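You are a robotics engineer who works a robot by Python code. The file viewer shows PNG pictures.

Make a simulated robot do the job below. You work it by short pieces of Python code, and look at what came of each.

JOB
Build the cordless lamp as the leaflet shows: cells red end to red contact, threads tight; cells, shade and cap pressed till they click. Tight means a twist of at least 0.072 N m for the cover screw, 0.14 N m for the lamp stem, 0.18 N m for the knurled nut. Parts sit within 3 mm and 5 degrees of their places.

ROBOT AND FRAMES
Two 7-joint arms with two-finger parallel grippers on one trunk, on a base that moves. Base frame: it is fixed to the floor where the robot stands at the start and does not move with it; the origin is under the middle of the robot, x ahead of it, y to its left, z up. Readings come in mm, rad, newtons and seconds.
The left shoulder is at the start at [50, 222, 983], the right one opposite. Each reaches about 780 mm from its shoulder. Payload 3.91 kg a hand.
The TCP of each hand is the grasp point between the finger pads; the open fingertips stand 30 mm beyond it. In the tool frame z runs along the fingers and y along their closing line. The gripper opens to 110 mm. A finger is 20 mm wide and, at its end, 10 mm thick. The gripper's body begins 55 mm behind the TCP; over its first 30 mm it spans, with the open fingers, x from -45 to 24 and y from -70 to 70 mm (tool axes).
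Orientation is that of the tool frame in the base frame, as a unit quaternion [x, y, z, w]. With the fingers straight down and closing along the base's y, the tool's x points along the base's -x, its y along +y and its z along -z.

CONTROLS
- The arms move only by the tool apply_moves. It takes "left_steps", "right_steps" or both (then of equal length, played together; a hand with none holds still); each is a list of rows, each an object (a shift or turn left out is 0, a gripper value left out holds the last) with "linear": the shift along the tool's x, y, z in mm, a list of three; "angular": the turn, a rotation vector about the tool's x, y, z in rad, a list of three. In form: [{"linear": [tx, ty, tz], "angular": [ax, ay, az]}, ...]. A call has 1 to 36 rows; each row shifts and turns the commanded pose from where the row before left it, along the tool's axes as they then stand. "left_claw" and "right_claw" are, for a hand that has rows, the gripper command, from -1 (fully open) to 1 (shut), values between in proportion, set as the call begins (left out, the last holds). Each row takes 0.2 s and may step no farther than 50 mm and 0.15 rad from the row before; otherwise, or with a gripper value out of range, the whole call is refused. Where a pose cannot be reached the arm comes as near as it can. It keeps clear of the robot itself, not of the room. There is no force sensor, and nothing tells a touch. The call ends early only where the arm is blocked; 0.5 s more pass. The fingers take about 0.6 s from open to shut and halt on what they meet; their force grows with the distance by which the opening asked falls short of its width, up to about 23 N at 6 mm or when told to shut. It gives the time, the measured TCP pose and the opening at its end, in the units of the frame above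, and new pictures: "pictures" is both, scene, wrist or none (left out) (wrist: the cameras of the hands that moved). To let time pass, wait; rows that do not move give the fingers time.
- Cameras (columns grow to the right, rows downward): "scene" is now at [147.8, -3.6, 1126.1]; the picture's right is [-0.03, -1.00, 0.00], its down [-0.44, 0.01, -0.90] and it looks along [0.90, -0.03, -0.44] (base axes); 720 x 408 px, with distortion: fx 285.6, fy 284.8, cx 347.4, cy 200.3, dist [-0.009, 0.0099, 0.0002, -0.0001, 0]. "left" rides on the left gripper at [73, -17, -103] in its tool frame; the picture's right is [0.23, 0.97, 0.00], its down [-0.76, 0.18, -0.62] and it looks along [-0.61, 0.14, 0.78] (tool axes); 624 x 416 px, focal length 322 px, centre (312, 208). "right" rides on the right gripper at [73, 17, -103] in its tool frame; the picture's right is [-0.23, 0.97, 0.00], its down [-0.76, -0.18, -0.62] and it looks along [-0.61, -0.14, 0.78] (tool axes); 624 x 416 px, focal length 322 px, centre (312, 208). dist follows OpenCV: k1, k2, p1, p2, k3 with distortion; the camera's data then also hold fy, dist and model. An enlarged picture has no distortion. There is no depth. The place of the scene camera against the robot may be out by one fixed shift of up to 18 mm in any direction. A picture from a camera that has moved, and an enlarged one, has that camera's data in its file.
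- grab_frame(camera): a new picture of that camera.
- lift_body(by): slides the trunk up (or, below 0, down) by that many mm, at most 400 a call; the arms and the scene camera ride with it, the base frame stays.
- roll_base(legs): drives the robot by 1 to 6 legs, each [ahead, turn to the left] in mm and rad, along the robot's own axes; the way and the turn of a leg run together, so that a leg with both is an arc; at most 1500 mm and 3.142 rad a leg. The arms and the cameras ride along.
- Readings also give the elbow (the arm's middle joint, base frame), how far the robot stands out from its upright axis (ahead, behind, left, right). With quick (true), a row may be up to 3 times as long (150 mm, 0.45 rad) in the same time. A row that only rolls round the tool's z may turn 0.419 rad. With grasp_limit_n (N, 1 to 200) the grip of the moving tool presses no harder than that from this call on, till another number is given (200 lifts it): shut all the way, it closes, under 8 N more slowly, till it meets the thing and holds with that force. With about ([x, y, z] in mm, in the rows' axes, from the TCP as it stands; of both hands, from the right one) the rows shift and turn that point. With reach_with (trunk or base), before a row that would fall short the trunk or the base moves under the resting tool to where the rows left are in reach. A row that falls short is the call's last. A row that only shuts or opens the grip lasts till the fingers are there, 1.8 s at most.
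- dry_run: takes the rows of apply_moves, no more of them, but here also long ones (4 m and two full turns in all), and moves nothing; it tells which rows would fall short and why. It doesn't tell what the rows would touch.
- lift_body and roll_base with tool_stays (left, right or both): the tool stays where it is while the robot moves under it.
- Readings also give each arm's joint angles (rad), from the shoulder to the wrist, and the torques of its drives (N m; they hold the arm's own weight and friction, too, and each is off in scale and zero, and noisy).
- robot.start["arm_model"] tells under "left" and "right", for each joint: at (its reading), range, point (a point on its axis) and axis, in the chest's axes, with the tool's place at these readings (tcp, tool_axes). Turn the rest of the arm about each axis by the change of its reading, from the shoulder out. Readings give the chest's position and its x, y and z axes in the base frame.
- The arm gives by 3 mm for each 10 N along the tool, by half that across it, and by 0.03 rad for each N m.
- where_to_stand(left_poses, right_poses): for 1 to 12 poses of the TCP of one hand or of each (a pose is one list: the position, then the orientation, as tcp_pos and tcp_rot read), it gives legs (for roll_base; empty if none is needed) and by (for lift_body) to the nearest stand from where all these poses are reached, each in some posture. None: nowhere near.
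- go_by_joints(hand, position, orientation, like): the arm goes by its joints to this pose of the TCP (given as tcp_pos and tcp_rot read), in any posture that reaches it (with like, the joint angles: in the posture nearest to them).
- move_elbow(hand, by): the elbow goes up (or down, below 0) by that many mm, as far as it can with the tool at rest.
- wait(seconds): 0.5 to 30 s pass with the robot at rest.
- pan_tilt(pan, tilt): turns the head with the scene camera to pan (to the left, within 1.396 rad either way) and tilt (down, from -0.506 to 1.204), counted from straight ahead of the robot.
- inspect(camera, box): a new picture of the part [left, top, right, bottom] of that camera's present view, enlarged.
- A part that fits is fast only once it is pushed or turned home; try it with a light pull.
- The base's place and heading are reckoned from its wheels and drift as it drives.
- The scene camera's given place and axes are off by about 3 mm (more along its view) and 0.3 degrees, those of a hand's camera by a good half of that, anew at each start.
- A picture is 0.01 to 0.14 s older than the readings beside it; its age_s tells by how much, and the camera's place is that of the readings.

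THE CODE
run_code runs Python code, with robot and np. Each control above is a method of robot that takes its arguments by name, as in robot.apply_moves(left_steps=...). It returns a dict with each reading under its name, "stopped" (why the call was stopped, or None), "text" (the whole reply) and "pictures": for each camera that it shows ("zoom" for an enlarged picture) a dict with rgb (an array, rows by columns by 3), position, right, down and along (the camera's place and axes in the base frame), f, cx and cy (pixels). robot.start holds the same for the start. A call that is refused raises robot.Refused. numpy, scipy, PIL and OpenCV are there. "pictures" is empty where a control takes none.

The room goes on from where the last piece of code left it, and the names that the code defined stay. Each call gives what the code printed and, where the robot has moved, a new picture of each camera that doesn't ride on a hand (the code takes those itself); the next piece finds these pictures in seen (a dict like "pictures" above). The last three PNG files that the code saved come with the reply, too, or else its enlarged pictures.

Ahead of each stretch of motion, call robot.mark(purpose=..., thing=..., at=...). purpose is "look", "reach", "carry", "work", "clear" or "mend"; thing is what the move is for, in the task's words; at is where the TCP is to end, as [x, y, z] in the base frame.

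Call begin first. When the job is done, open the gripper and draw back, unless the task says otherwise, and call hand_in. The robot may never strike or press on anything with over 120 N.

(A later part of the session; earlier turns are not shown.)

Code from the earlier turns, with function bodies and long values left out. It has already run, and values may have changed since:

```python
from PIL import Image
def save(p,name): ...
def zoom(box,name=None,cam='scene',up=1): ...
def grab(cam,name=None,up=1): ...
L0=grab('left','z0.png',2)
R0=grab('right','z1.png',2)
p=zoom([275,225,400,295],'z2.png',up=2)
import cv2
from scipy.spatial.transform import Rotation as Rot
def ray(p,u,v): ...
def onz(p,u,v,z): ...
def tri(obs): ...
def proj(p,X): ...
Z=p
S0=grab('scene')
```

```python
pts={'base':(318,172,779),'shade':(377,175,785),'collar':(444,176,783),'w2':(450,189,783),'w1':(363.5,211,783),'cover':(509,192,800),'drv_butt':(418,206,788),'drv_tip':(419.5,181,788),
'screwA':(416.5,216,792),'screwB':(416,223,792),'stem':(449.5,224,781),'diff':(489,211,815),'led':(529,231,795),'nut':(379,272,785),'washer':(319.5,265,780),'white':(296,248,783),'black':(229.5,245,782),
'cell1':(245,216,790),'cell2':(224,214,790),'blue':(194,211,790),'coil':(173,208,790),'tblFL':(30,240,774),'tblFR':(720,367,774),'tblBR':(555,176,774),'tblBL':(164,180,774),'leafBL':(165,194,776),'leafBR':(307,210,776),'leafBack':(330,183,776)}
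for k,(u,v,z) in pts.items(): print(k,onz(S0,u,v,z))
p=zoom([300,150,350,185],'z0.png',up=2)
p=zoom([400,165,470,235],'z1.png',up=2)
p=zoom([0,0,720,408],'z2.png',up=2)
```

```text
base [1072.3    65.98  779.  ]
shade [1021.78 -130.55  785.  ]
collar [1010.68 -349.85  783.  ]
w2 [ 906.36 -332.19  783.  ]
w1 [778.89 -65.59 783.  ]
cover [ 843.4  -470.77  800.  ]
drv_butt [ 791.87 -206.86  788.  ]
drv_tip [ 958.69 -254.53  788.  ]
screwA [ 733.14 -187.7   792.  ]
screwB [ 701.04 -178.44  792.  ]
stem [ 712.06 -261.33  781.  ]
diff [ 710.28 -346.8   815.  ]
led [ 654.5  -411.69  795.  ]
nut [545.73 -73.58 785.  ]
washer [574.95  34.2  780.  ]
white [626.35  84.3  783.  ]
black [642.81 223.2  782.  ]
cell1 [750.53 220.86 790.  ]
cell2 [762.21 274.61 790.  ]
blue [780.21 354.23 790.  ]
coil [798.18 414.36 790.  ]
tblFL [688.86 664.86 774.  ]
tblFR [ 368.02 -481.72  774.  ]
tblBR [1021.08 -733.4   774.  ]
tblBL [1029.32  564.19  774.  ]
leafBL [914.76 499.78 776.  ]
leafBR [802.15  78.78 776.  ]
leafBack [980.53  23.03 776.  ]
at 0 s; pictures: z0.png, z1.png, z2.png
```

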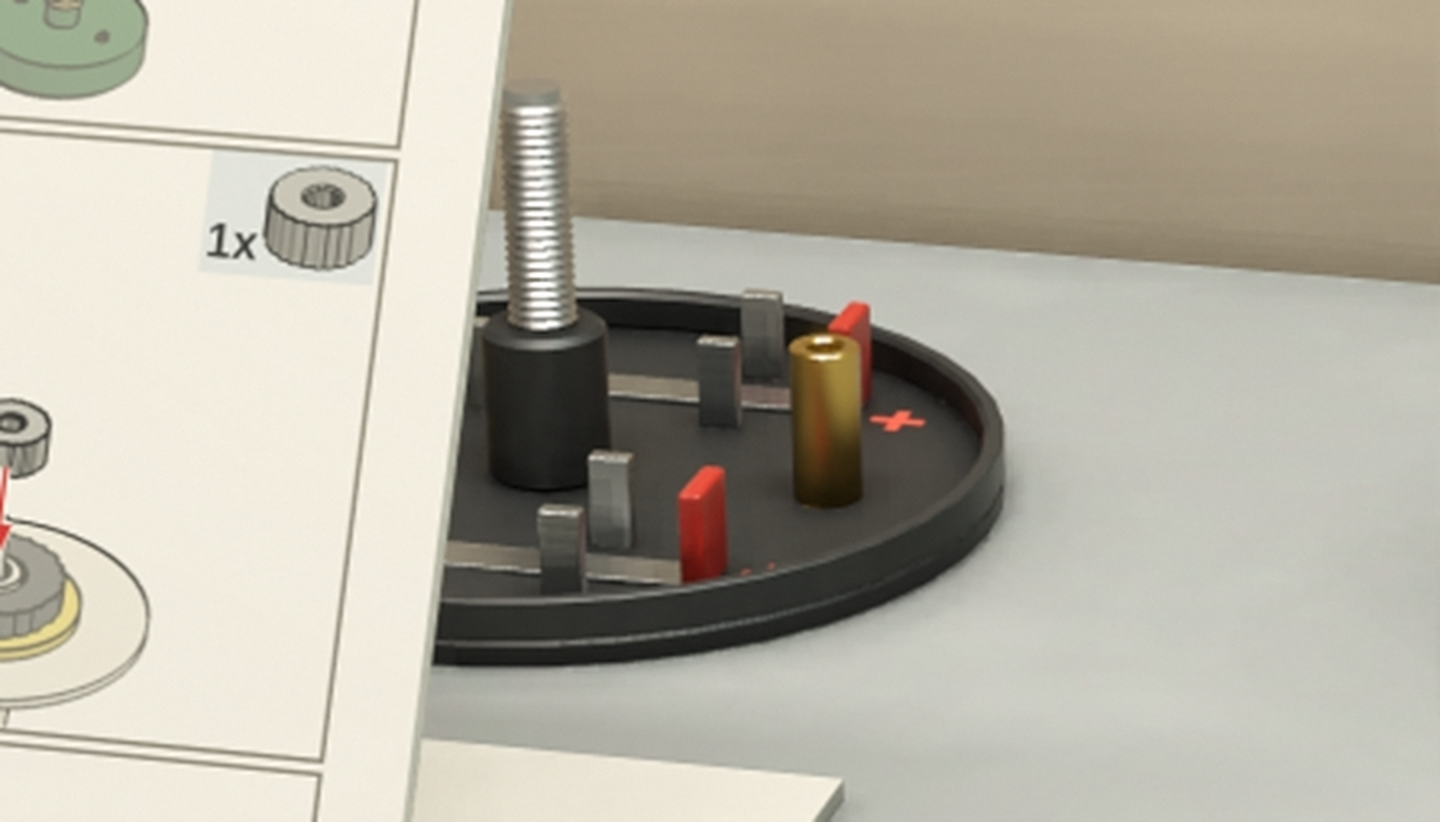

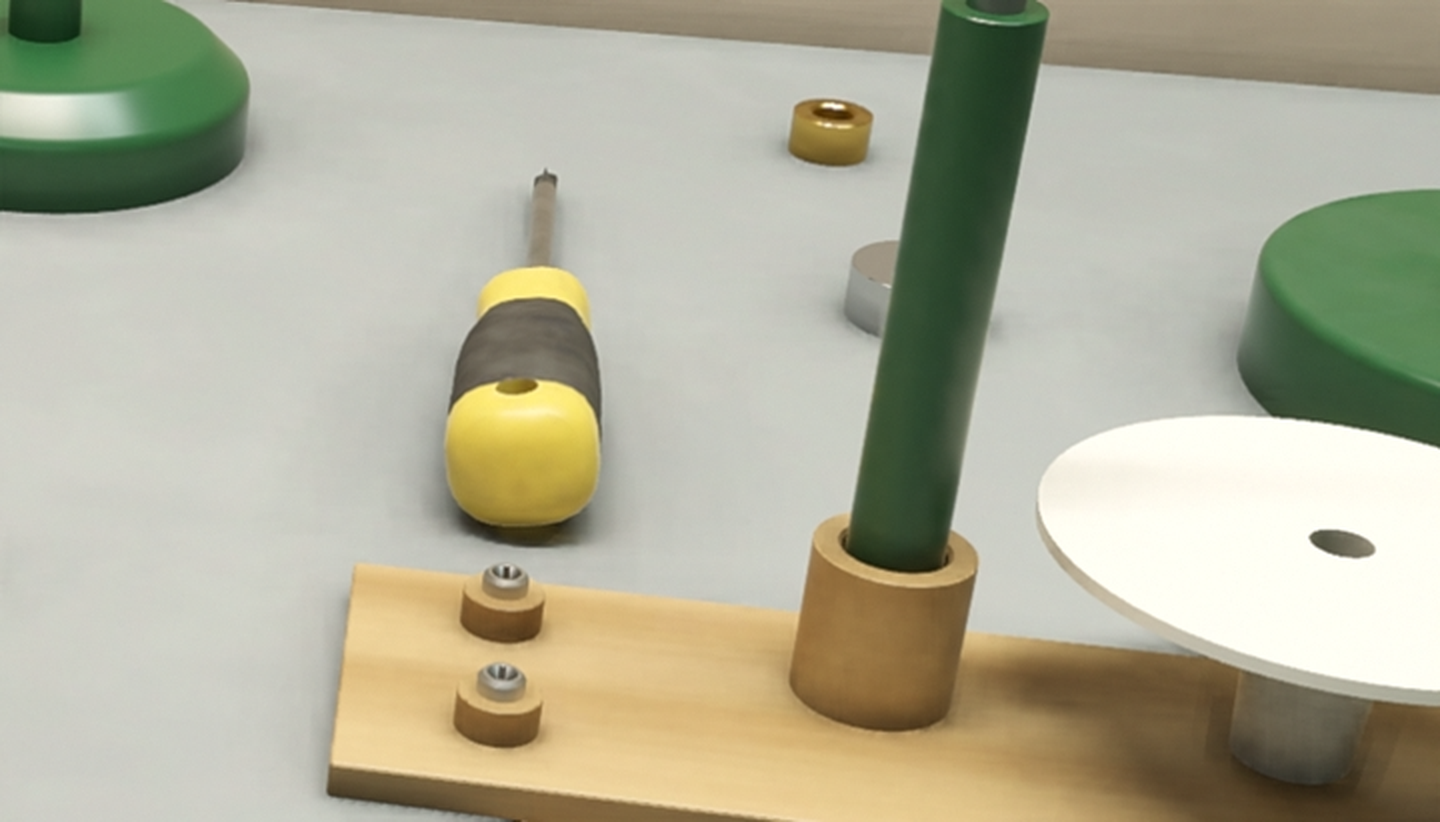

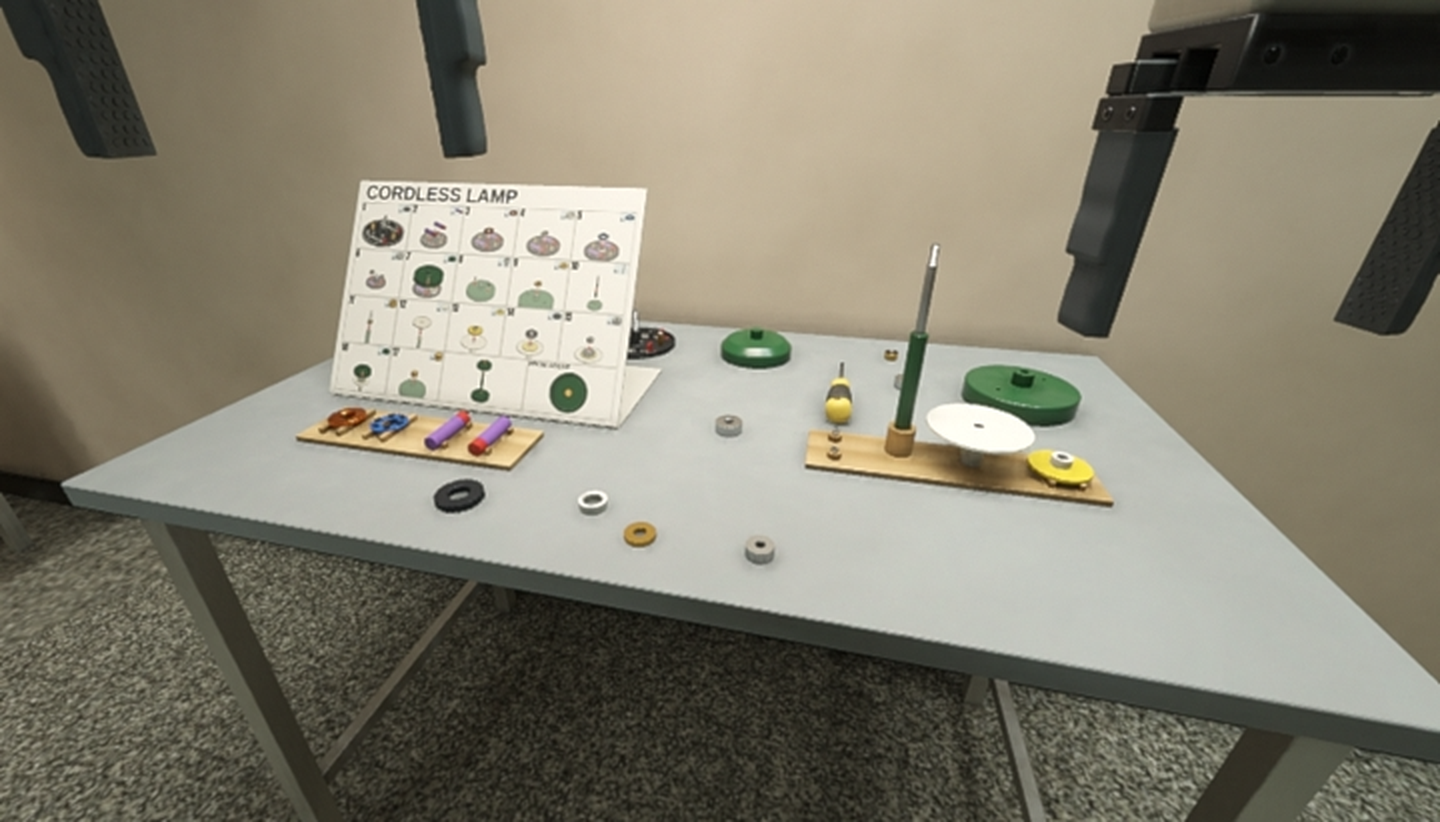

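```python
def Rdown(yaw=0,tilt=0):
    # tool pointing down; yaw about base z; tilt>0 points the fingers forward (away from the robot)
    return Rot.from_euler('z',yaw)*Rot.from_euler('y',-tilt)*Rot.from_quat([0,1,0,0])
for tilt in (0,0.4,0.8):
    q=list(Rdown(-0.273,tilt).as_quat())
    for nm,P in (('base',[1070,60,850]),('collar',[1010,-355,810])):
        r=robot.where_to_stand(right_poses=[P+q]); print(tilt,nm,r['text'] if r else r)
q=list(Rdown(-0.273,0).as_quat())
r=robot.where_to_stand(left_poses=[[1070,60,850]+q]); print(r)
r=robot.where_to_stand(left_poses=[[1150,60,850]+q]); print(r)
r=robot.where_to_stand(left_poses=[[1250,60,850]+q]); print(r)
```

```text
0 base legs: [[0.0, 0.464], [503.1, 0.0], [0.0, 0.583]]
by: -100.0
0 collar legs: [[0.0, -0.197], [382.4, 0.0], [0.0, 1.244]]
by: -100.0
0.4 base legs: [[0.0, 0.464], [503.1, 0.0], [0.0, -0.202]]
by: -100.0
0.4 collar legs: [[0.0, -0.197], [382.4, 0.0], [0.0, 0.459]]
by: -100.0
0.8 base legs: [[0.0, 0.541], [437.3, 0.0], [0.0, -0.279]]
by: 0.0
0.8 collar legs: [[375.0, 0.0]]
by: -100.0
{'stopped': None, 'text': 'legs: [[0.0, 0.464], [503.1, 0.0], [0.0, -2.035]]\nby: -100.0', 'legs': [[0.0, 0.464], [503.1, 0.0], [0.0, -2.035]], 'by': -100.0, 'pictures': {}}
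{'stopped': None, 'text': 'legs: [[0.0, 0.464], [503.1, 0.0], [0.0, -2.035]]\nby: -100.0', 'legs': [[0.0, 0.464], [503.1, 0.0], [0.0, -2.035]], 'by': -100.0, 'pictures': {}}
{'stopped': None, 'text': 'legs: None\nby: None', 'legs': None, 'by': None, 'pictures': {}}
at 0 s; pictures: scene
```

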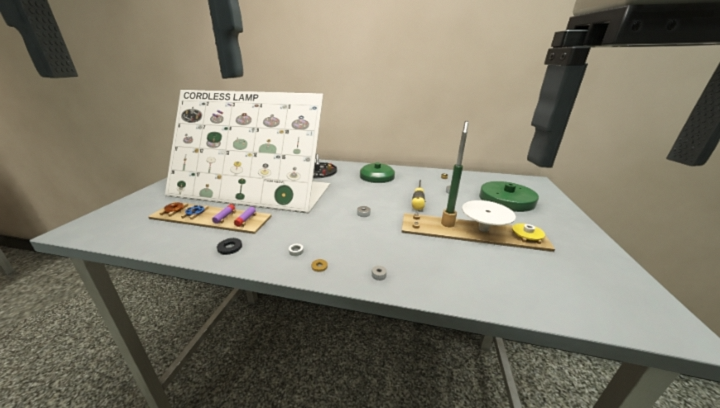

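```python
robot.mark(purpose='look',thing='room between the robot and the table',at=[374,-234,1077])
r=robot.pan_tilt(pan=0.0,tilt=1.0); print(r['text'])
S1=r['pictures']['scene']
print({k:(v if k!='rgb' else v.shape) for k,v in S1.items()})
p=zoom([0,0,720,408],'z2.png',up=2)
```

```text
clock: 1.4
left_tcp_pos: [383.7, 126.8, 1141.5]
left_tcp_rot: [-0.001, 1.0, 0.0, 0.0]
left_opening: 110.1
left_joint angles: [2.454, 0.433, -1.696, 1.292, -0.834, 2.011, -2.162]
left_joint torques: [8.52, 0.32, 2.8, -1.67, -0.02, -0.09, 0.06]
left_elbow: [229.9, 328.6, 1198.0]
right_tcp_pos: [374.1, -234.4, 1077.3]
right_tcp_rot: [0.0, 1.0, 0.001, 0.0]
right_opening: 110.1
right_joint angles: [-0.304, 2.491, 0.761, 1.634, -0.682, 1.705, -2.51]
right_joint torques: [7.52, 4.47, 4.47, -3.92, -0.06, 0.02, 0.0]
right_elbow: [137.3, -395.4, 1210.6]
trunk travel left (down, up): [-225.0, 257.0]
robot x, y, heading: [-2.7, 1.6, 0.002]
stands out: [431.0, 293.0, 396.0, 467.0]
chest position: [-0.1, -0.6, 982.2]
chest axes: [[1.0, 0.0, 0.0], [0.0, 1.0, 0.0], [0.0, 0.0, 1.0]]
head pan, tilt: [-0.002, 1.0]
{'position': array([ 119.3,   -0.1, 1074.1]), 'right': array([-0., -1.,  0.]), 'down': array([-0.84,  0.  , -0.54]), 'along': array([ 0.54, -0.  , -0.84]), 'f': 285.6, 'cx': 347.4, 'cy': 200.3, 'fy': 284.8, 'dist': array([-0.01,  0.01,  0.  , -0.  ,  0.  ]), 'model': 'radial', 'age_s': 0.023, 'rgb': (408, 720, 3)}
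at 1 s; pictures: scene, z2.png
```

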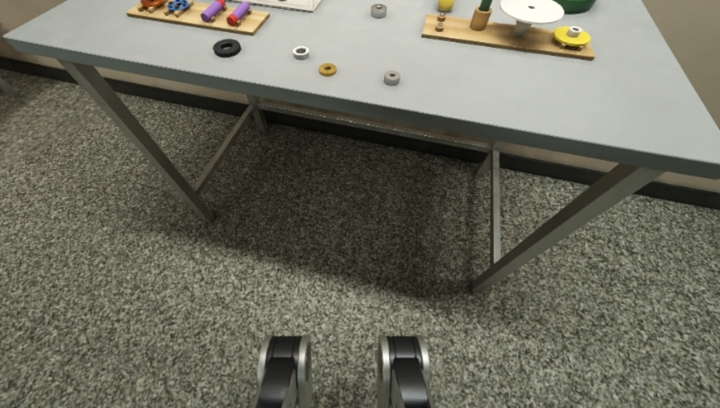

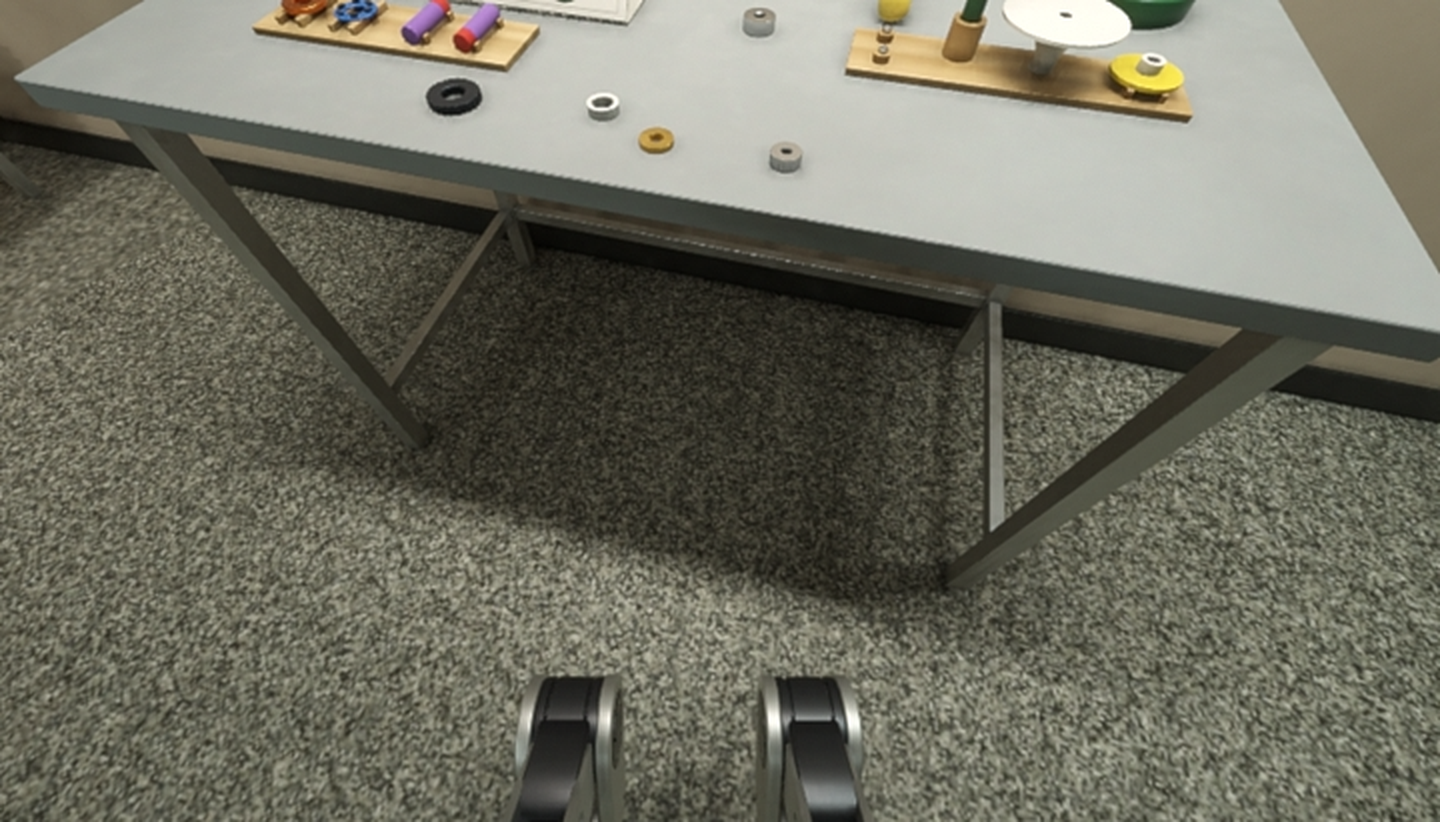

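```python
AM=robot.start['arm_model']
def fk(side,q,full=False):
    m=AM[side]; R=np.eye(3); t=np.zeros(3); pts=[];axs=[]
    for i in range(7):
        p=R@np.array(m['point'][i])+t; a=R@np.array(m['axis'][i]); a/=np.linalg.norm(a)
        pts.append(p);axs.append(a)
        Ri=Rot.from_rotvec(a*(q[i]-m['at'][i])).as_matrix()
        R=Ri@R; t=Ri@(t-p)+p
    P=R@np.array(m['tcp'])+t; Rt=R@np.array(m['tool_axes']).T
    return (P,Rt,np.array(pts),np.array(axs)) if full else (P,Rt)
for s in ('left','right'):
    P,Rt,pts,axs=fk(s,np.zeros(7),True); print(s,P,'\n',Rt,'\n',pts,'\n',axs)
A=onz(S0,32,240,774);B=onz(S1,719,166,774);A2=onz(S1,9,38.5,774); print(A,A2,B)
th=np.arctan2(-(A-B)[0],(A-B)[1]); print('table heading',th)
n_=np.array([np.cos(th),np.sin(th)]);t_=np.array([-np.sin(th),np.cos(th)]);u0=n_@A[:2]
def uv(P): return np.array([n_@np.array(P[:2])-u0,t_@np.array(P[:2])])
def xy(u,v): return (u+u0)*n_+v*t_
def stand(r):
    if r['legs'] is None: return None
    x,y,h=-2.7,1.6,0.002
    for a,b in r['legs']:
        x+=a*np.cos(h+b/2);y+=a*np.sin(h+b/2);h+=b
    return uv([x,y]),round(h-th,2),r['by']
q=list(Rdown(th,0).as_quat())
for u in (350,400,450,500,550):
    r=robot.where_to_stand(left_poses=[list(xy(u,400))+[830]+q],right_poses=[list(xy(u,-40))+[830]+q]); print(u,stand(r))
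for u in (350,400,450,500,550):
    r=robot.where_to_stand(left_poses=[list(xy(u,300))+[1000]+q],right_poses=[list(xy(u,-140))+[1000]+q]); print(u,stand(r))
```

```text
left [  50.14  222.47 -775.71] 
 [[-1.  0.  0.]
 [ 0.  1.  0.]
 [-0.  0. -1.]] 
 [[  50.    157.8     0.  ]
 [  50.    222.2     0.  ]
 [  49.97  222.27  -89.32]
 [  70.    222.32 -297.66]
 [  50.03  222.34 -389.88]
 [  50.12  222.38 -585.71]
 [  50.16  222.39 -640.71]] 
 [[ 0. -1.  0.]
 [ 1.  0.  0.]
 [-0. -0.  1.]
 [-0. -1. -0.]
 [-0. -0.  1.]
 [-0. -1. -0.]
 [-0. -0.  1.]]
right [  49.92 -221.94 -775.65] 
 [[-1.  0.  0.]
 [ 0.  1.  0.]
 [-0.  0. -1.]] 
 [[  50.   -157.8     0.  ]
 [  50.   -222.2     0.  ]
 [  49.96 -222.14  -89.28]
 [  69.95 -222.13 -297.62]
 [  49.92 -222.09 -389.81]
 [  49.91 -222.07 -585.65]
 [  49.91 -222.04 -640.65]] 
 [[ 0. -1.  0.]
 [-1.  0.  0.]
 [-0.  0. -1.]
 [-0. -1. -0.]
 [-0.  0. -1.]
 [-0. -1. -0.]
 [ 0.  0. -1.]]
[688.68 660.66 774.  ] [683.7  650.17 774.  ] [ 365.6  -496.67  774.  ]
table heading -0.27222831353471394
350 (array([-127.72,  102.37]), np.float64(0.01), 0.0)
400 (array([-95.98, 266.75]), np.float64(0.01), -100.0)
450 (array([-95.98, 266.75]), np.float64(0.01), -100.0)
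500 None
550 None
350 (array([-127.72,  102.37]), np.float64(0.01), 100.0)
400 (array([-127.72,  102.37]), np.float64(0.01), 200.0)
450 (array([-127.72,  102.37]), np.float64(0.01), 200.0)
500 None
550 None
at 1 s; pictures: scene
```

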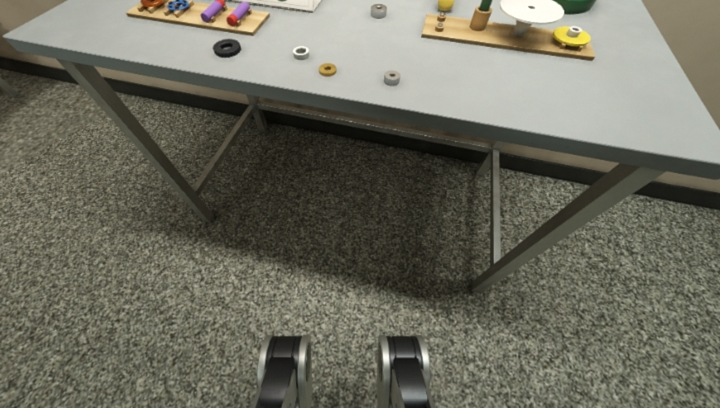

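```python
def on_plane(p,u,v,P0,nrm):
    o,d=ray(p,u,v); nrm=np.array(nrm,float); return o+d*((np.array(P0)-o)@nrm)/(d@nrm)
BR=onz(S0,307,210,775);BK=onz(S0,330,183.5,777);BL=onz(S0,165,194,775)
print(uv(BR),uv(BK),uv(BL))
d=(BK-BR)[:2];d/=np.linalg.norm(d);nr=[-d[1],d[0],0]
TR=on_plane(S0,323,93.5,BR,nr);TL=on_plane(S0,180.5,90.5,BL,nr); print('TR',TR,uv(TR),'TL',TL,uv(TL))
st=onz(S0,449,222.5,781); print(st,uv(st))
dd=(st-S0['position']);dd[2]=0
print('stem top',on_plane(S0,466.5,121,st,dd),'green top',on_plane(S0,458.3,166,st,dd))
for k,(u,v,z) in pts.items() if isinstance(pts,dict) else []: print(k,uv(onz(S0,u,v,z)))
p=zoom([215,200,315,267],'z0.png',cam='right',up=2); print(p['f'],p['rgb'].shape)
p=zoom([200,120,300,187],'z1.png',cam='left',up=2); print(p['f'],p['rgb'].shape)
print(robot.dry_run(right_steps=[{'linear':[-100,0,100]},{'linear':[-300,0,0]}]))
```

```text
[267.49 292.29] [446.4  283.95] [262.74 729.31]
TR [ 942.55   33.29 1046.49] [413.21 285.5 ] TL [1056.24  455.24 1045.11] [409.26 722.47]
[ 718.86 -262.58  781.  ] [277.31 -59.62]
stem top [ 719.67 -260.8  1016.2 ] green top [ 719.72 -260.69  921.34]
1999.1 (416, 624, 3)
1999.1 (416, 624, 3)
{'stopped': None, 'text': 'right hand would fall short: row 2 (row 2: joint 1, 2 at its end (1 is at the shoulder); short by 242.0 mm and 0.0 rad; no clear posture reaches the last pose from here; it does with the base 200.0 mm ahead and 0.0 to the left and the trunk moved by 150.0; with reach_with the robot looks for a place from which the rows are in reach)', 'right hand would fall short': 'row 2 (row 2: joint 1, 2 at its end (1 is at the shoulder); short by 242.0 mm and 0.0 rad; no clear posture reaches the last pose from here; it does with the base 200.0 mm ahead and 0.0 to the left and the trunk moved by 150.0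; with reach_with the robot looks for a place from which the rows are in reach)', 'pictures': {}}
at 1 s; pictures: scene, z0.png, z1.png
```

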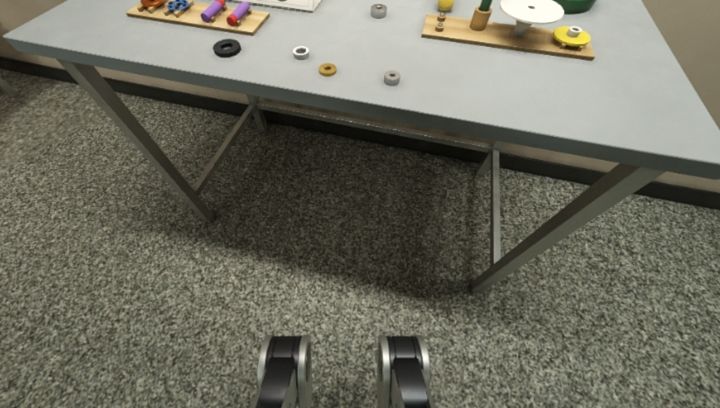

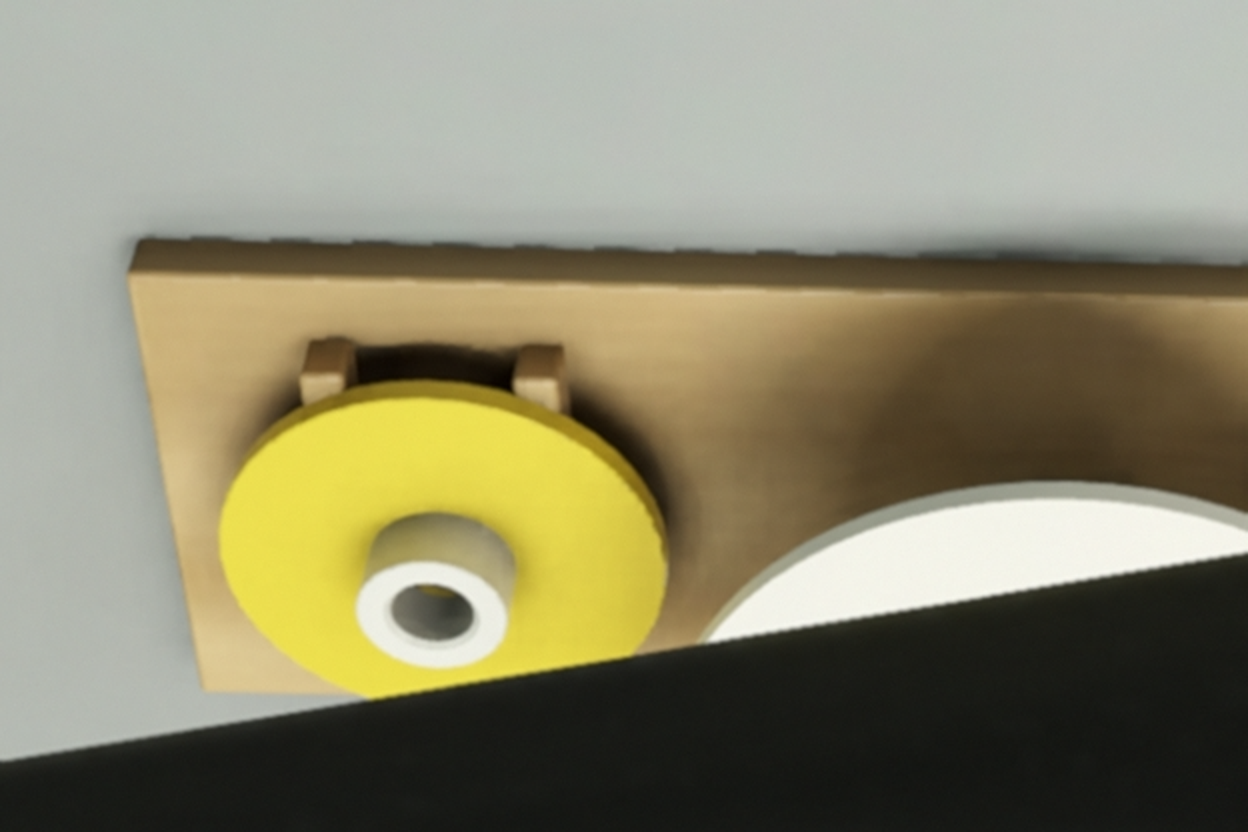

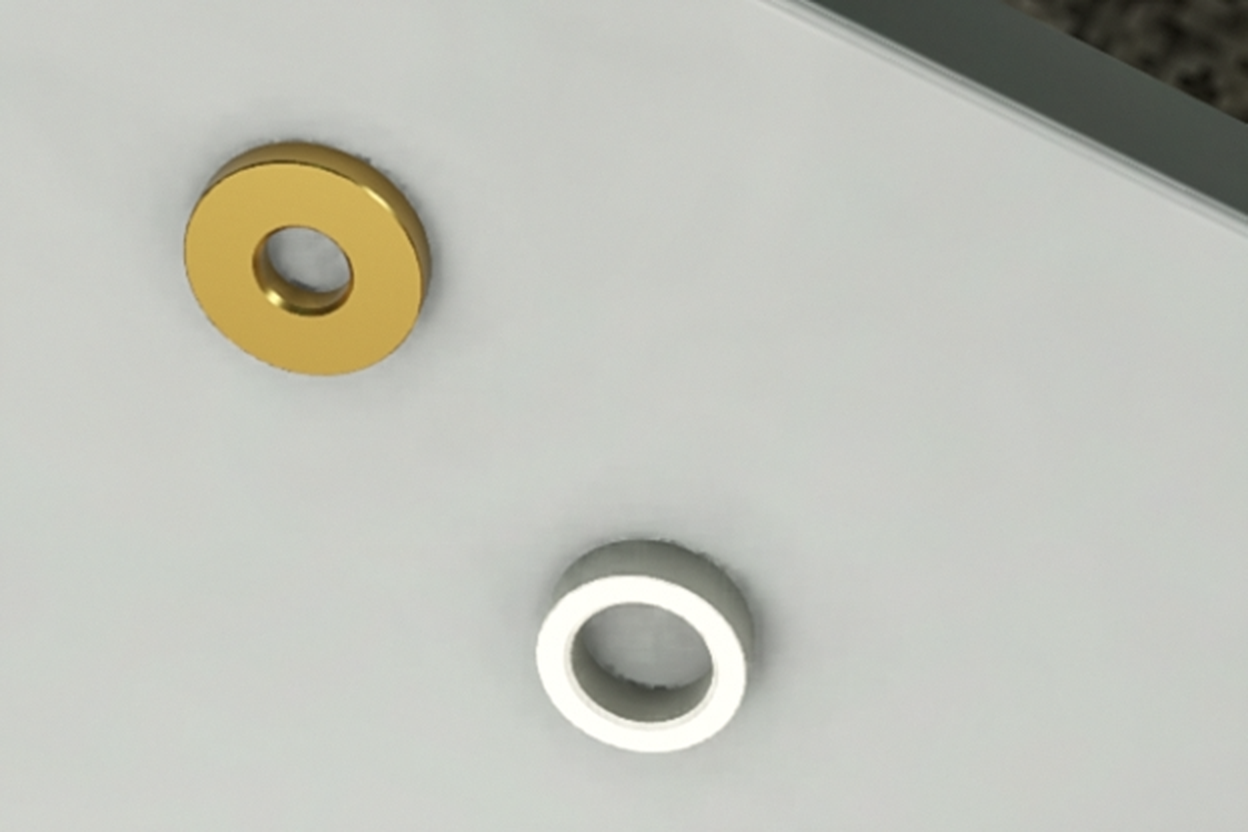

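```python
robot.mark(purpose='reach',thing='lamp base plate',at=[1070,60,830])
r=robot.roll_base(legs=[[395,0.33]]); print(r['text'])
r=robot.pan_tilt(pan=-0.5,tilt=0.6)
S2=r['pictures']['scene']; print(S2['position'],uv(S2['position']))
p=zoom([0,0,720,408],'z2.png',up=2)
```

```text
clock: 8.1
left_tcp_pos: [670.9, 277.6, 1140.9]
left_tcp_rot: [-0.141, 0.99, 0.0, 0.001]
left_opening: 110.1
left_joint angles: [2.454, 0.431, -1.695, 1.292, -0.834, 2.011, -2.162]
left_joint torques: [8.52, 0.25, 2.89, -1.68, -0.04, -0.09, 0.05]
left_elbow: [465.0, 426.6, 1198.7]
right_tcp_pos: [761.5, -73.0, 1077.2]
right_tcp_rot: [-0.141, 0.99, 0.0, -0.001]
right_opening: 110.1
right_joint angles: [-0.304, 2.491, 0.761, 1.632, -0.682, 1.707, -2.51]
right_joint torques: [7.65, 4.48, 4.66, -3.67, -0.02, 0.08, -0.06]
right_elbow: [579.7, -289.1, 1212.1]
trunk travel left (down, up): [-225.0, 257.0]
robot x, y, heading: [335.4, 54.4, 0.286]
stands out: [431.0, 293.0, 395.0, 467.0]
chest position: [338.5, 48.7, 982.1]
chest axes: [[0.9599, 0.2803, 0.0], [-0.2803, 0.9599, 0.0], [0.0, 0.0, 1.0]]
head pan, tilt: [-0.002, 1.0]
stopped in leg 1: the robot was blocked (the scanner: something stands in the base's way); the commanded pose is now the measured one
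[ 477.6   38.1 1111.2] [-35.91 165.11]
at 9 s; pictures: scene, z2.png
```

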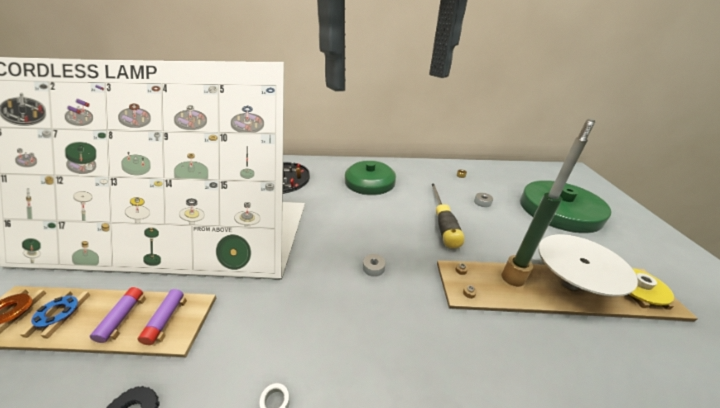

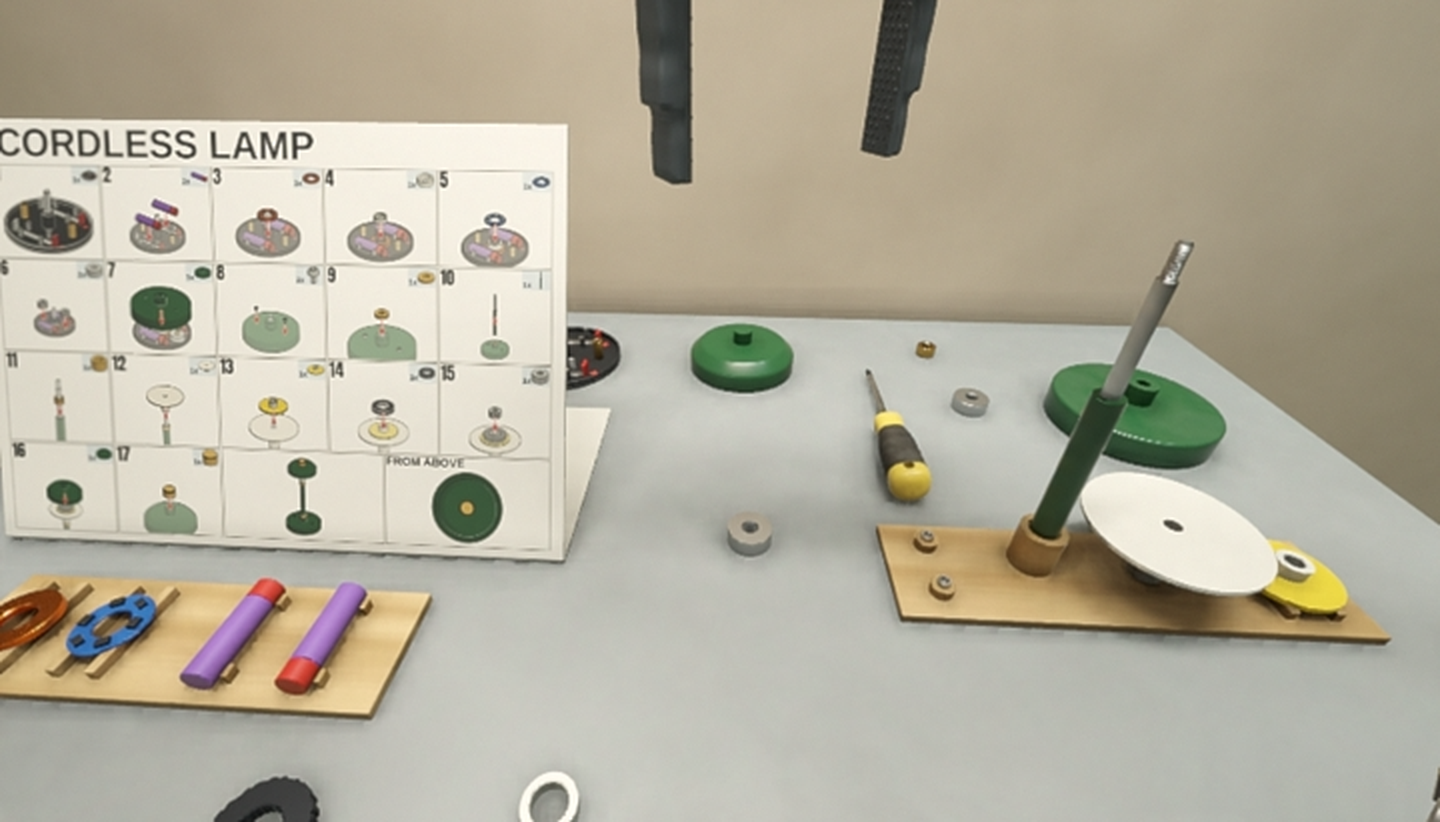

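```python
L2=grab('left','z0.png',2); R2=grab('right','z1.png',2)
p=zoom([270,150,330,205],'z2.png',up=2); ZB=p
```

```text
at 9 s; pictures: z0.png, z1.png, z2.png
```

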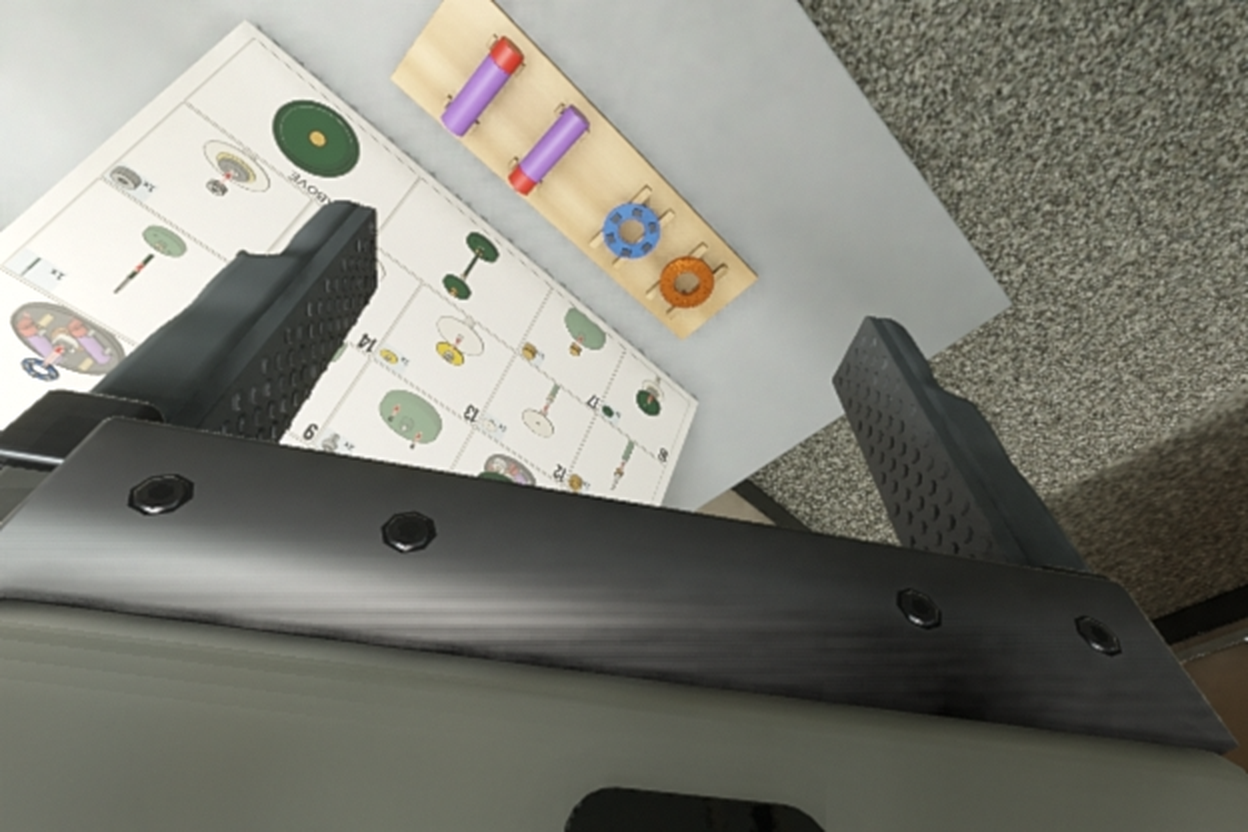

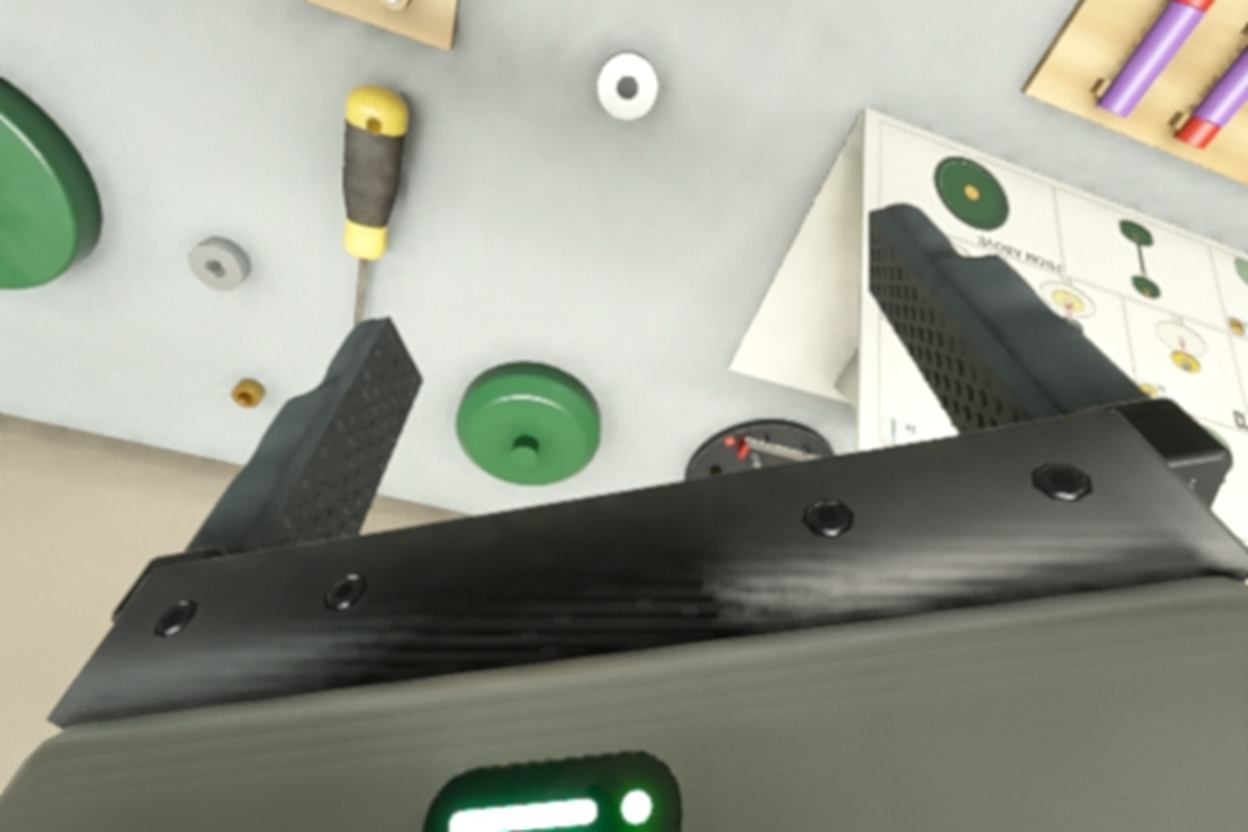

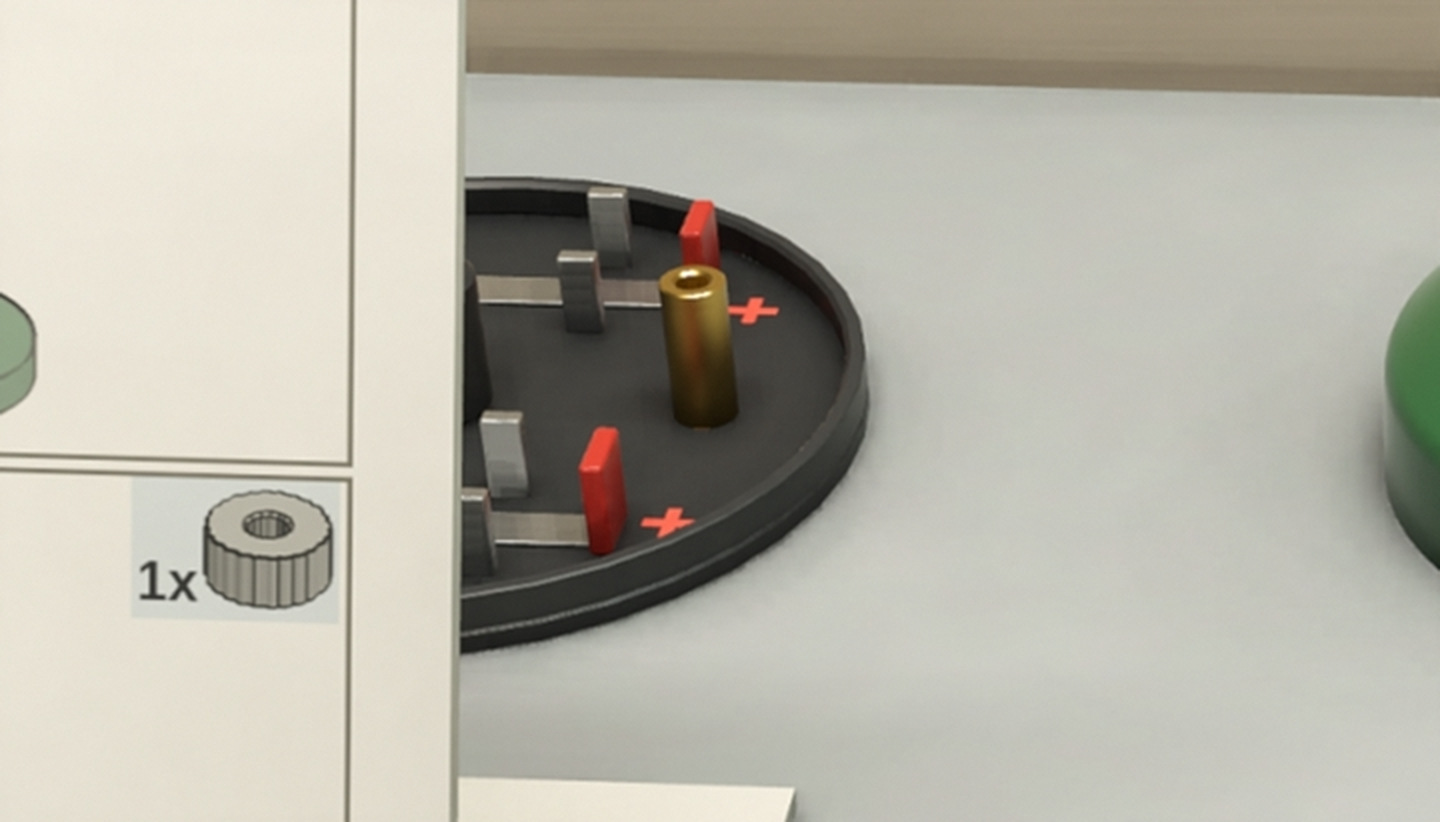

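```python
from PIL import ImageDraw
SZ={'scene':(720,408),'left':(624,416),'right':(624,416)}
def zat(cam,X,mag=6,name=None,up=2,ref=None):
    ref=ref or grab(cam); u,v=proj(ref,X); W,H=SZ[cam]; w,h=W/mag/2,H/mag/2
    u=min(max(u,w),W-w);v=min(max(v,h),H-h)
    p=zoom([u-w,v-h,u+w,v+h],name,cam,up); p['cam']=cam; return p
def pim(p): return Image.fromarray(np.asarray(p['rgb']).astype(np.uint8))
def montage(ps,name,up=1,cols=None):
    ims=[(q if isinstance(q,Image.Image) else pim(q)) for q in ps]
    ims=[i.resize((int(i.width*up),int(i.height*up)),Image.LANCZOS) for i in ims]
    cols=cols or len(ims); W=max(i.width for i in ims);H=max(i.height for i in ims)
    M=Image.new('RGB',(W*cols,H*((len(ims)+cols-1)//cols)))
    for k,i in enumerate(ims): M.paste(i,(W*(k%cols),H*(k//cols)))
    M.save(name)
X=onz(R2,1026/2,91/2,780); print(X,onz(L2,392/2,75/2,780),onz(S2,216,296,780))
a=zat('left',X,4,'z0.png');b=zat('right',X,4,'z1.png');c=zat('scene',X,4,'z2.png')
```

```text
[757.28 154.25 780.  ] [756.07 151.97 780.  ] [760.32 162.37 780.  ]
at 9 s; pictures: z0.png, z1.png, z2.png
```

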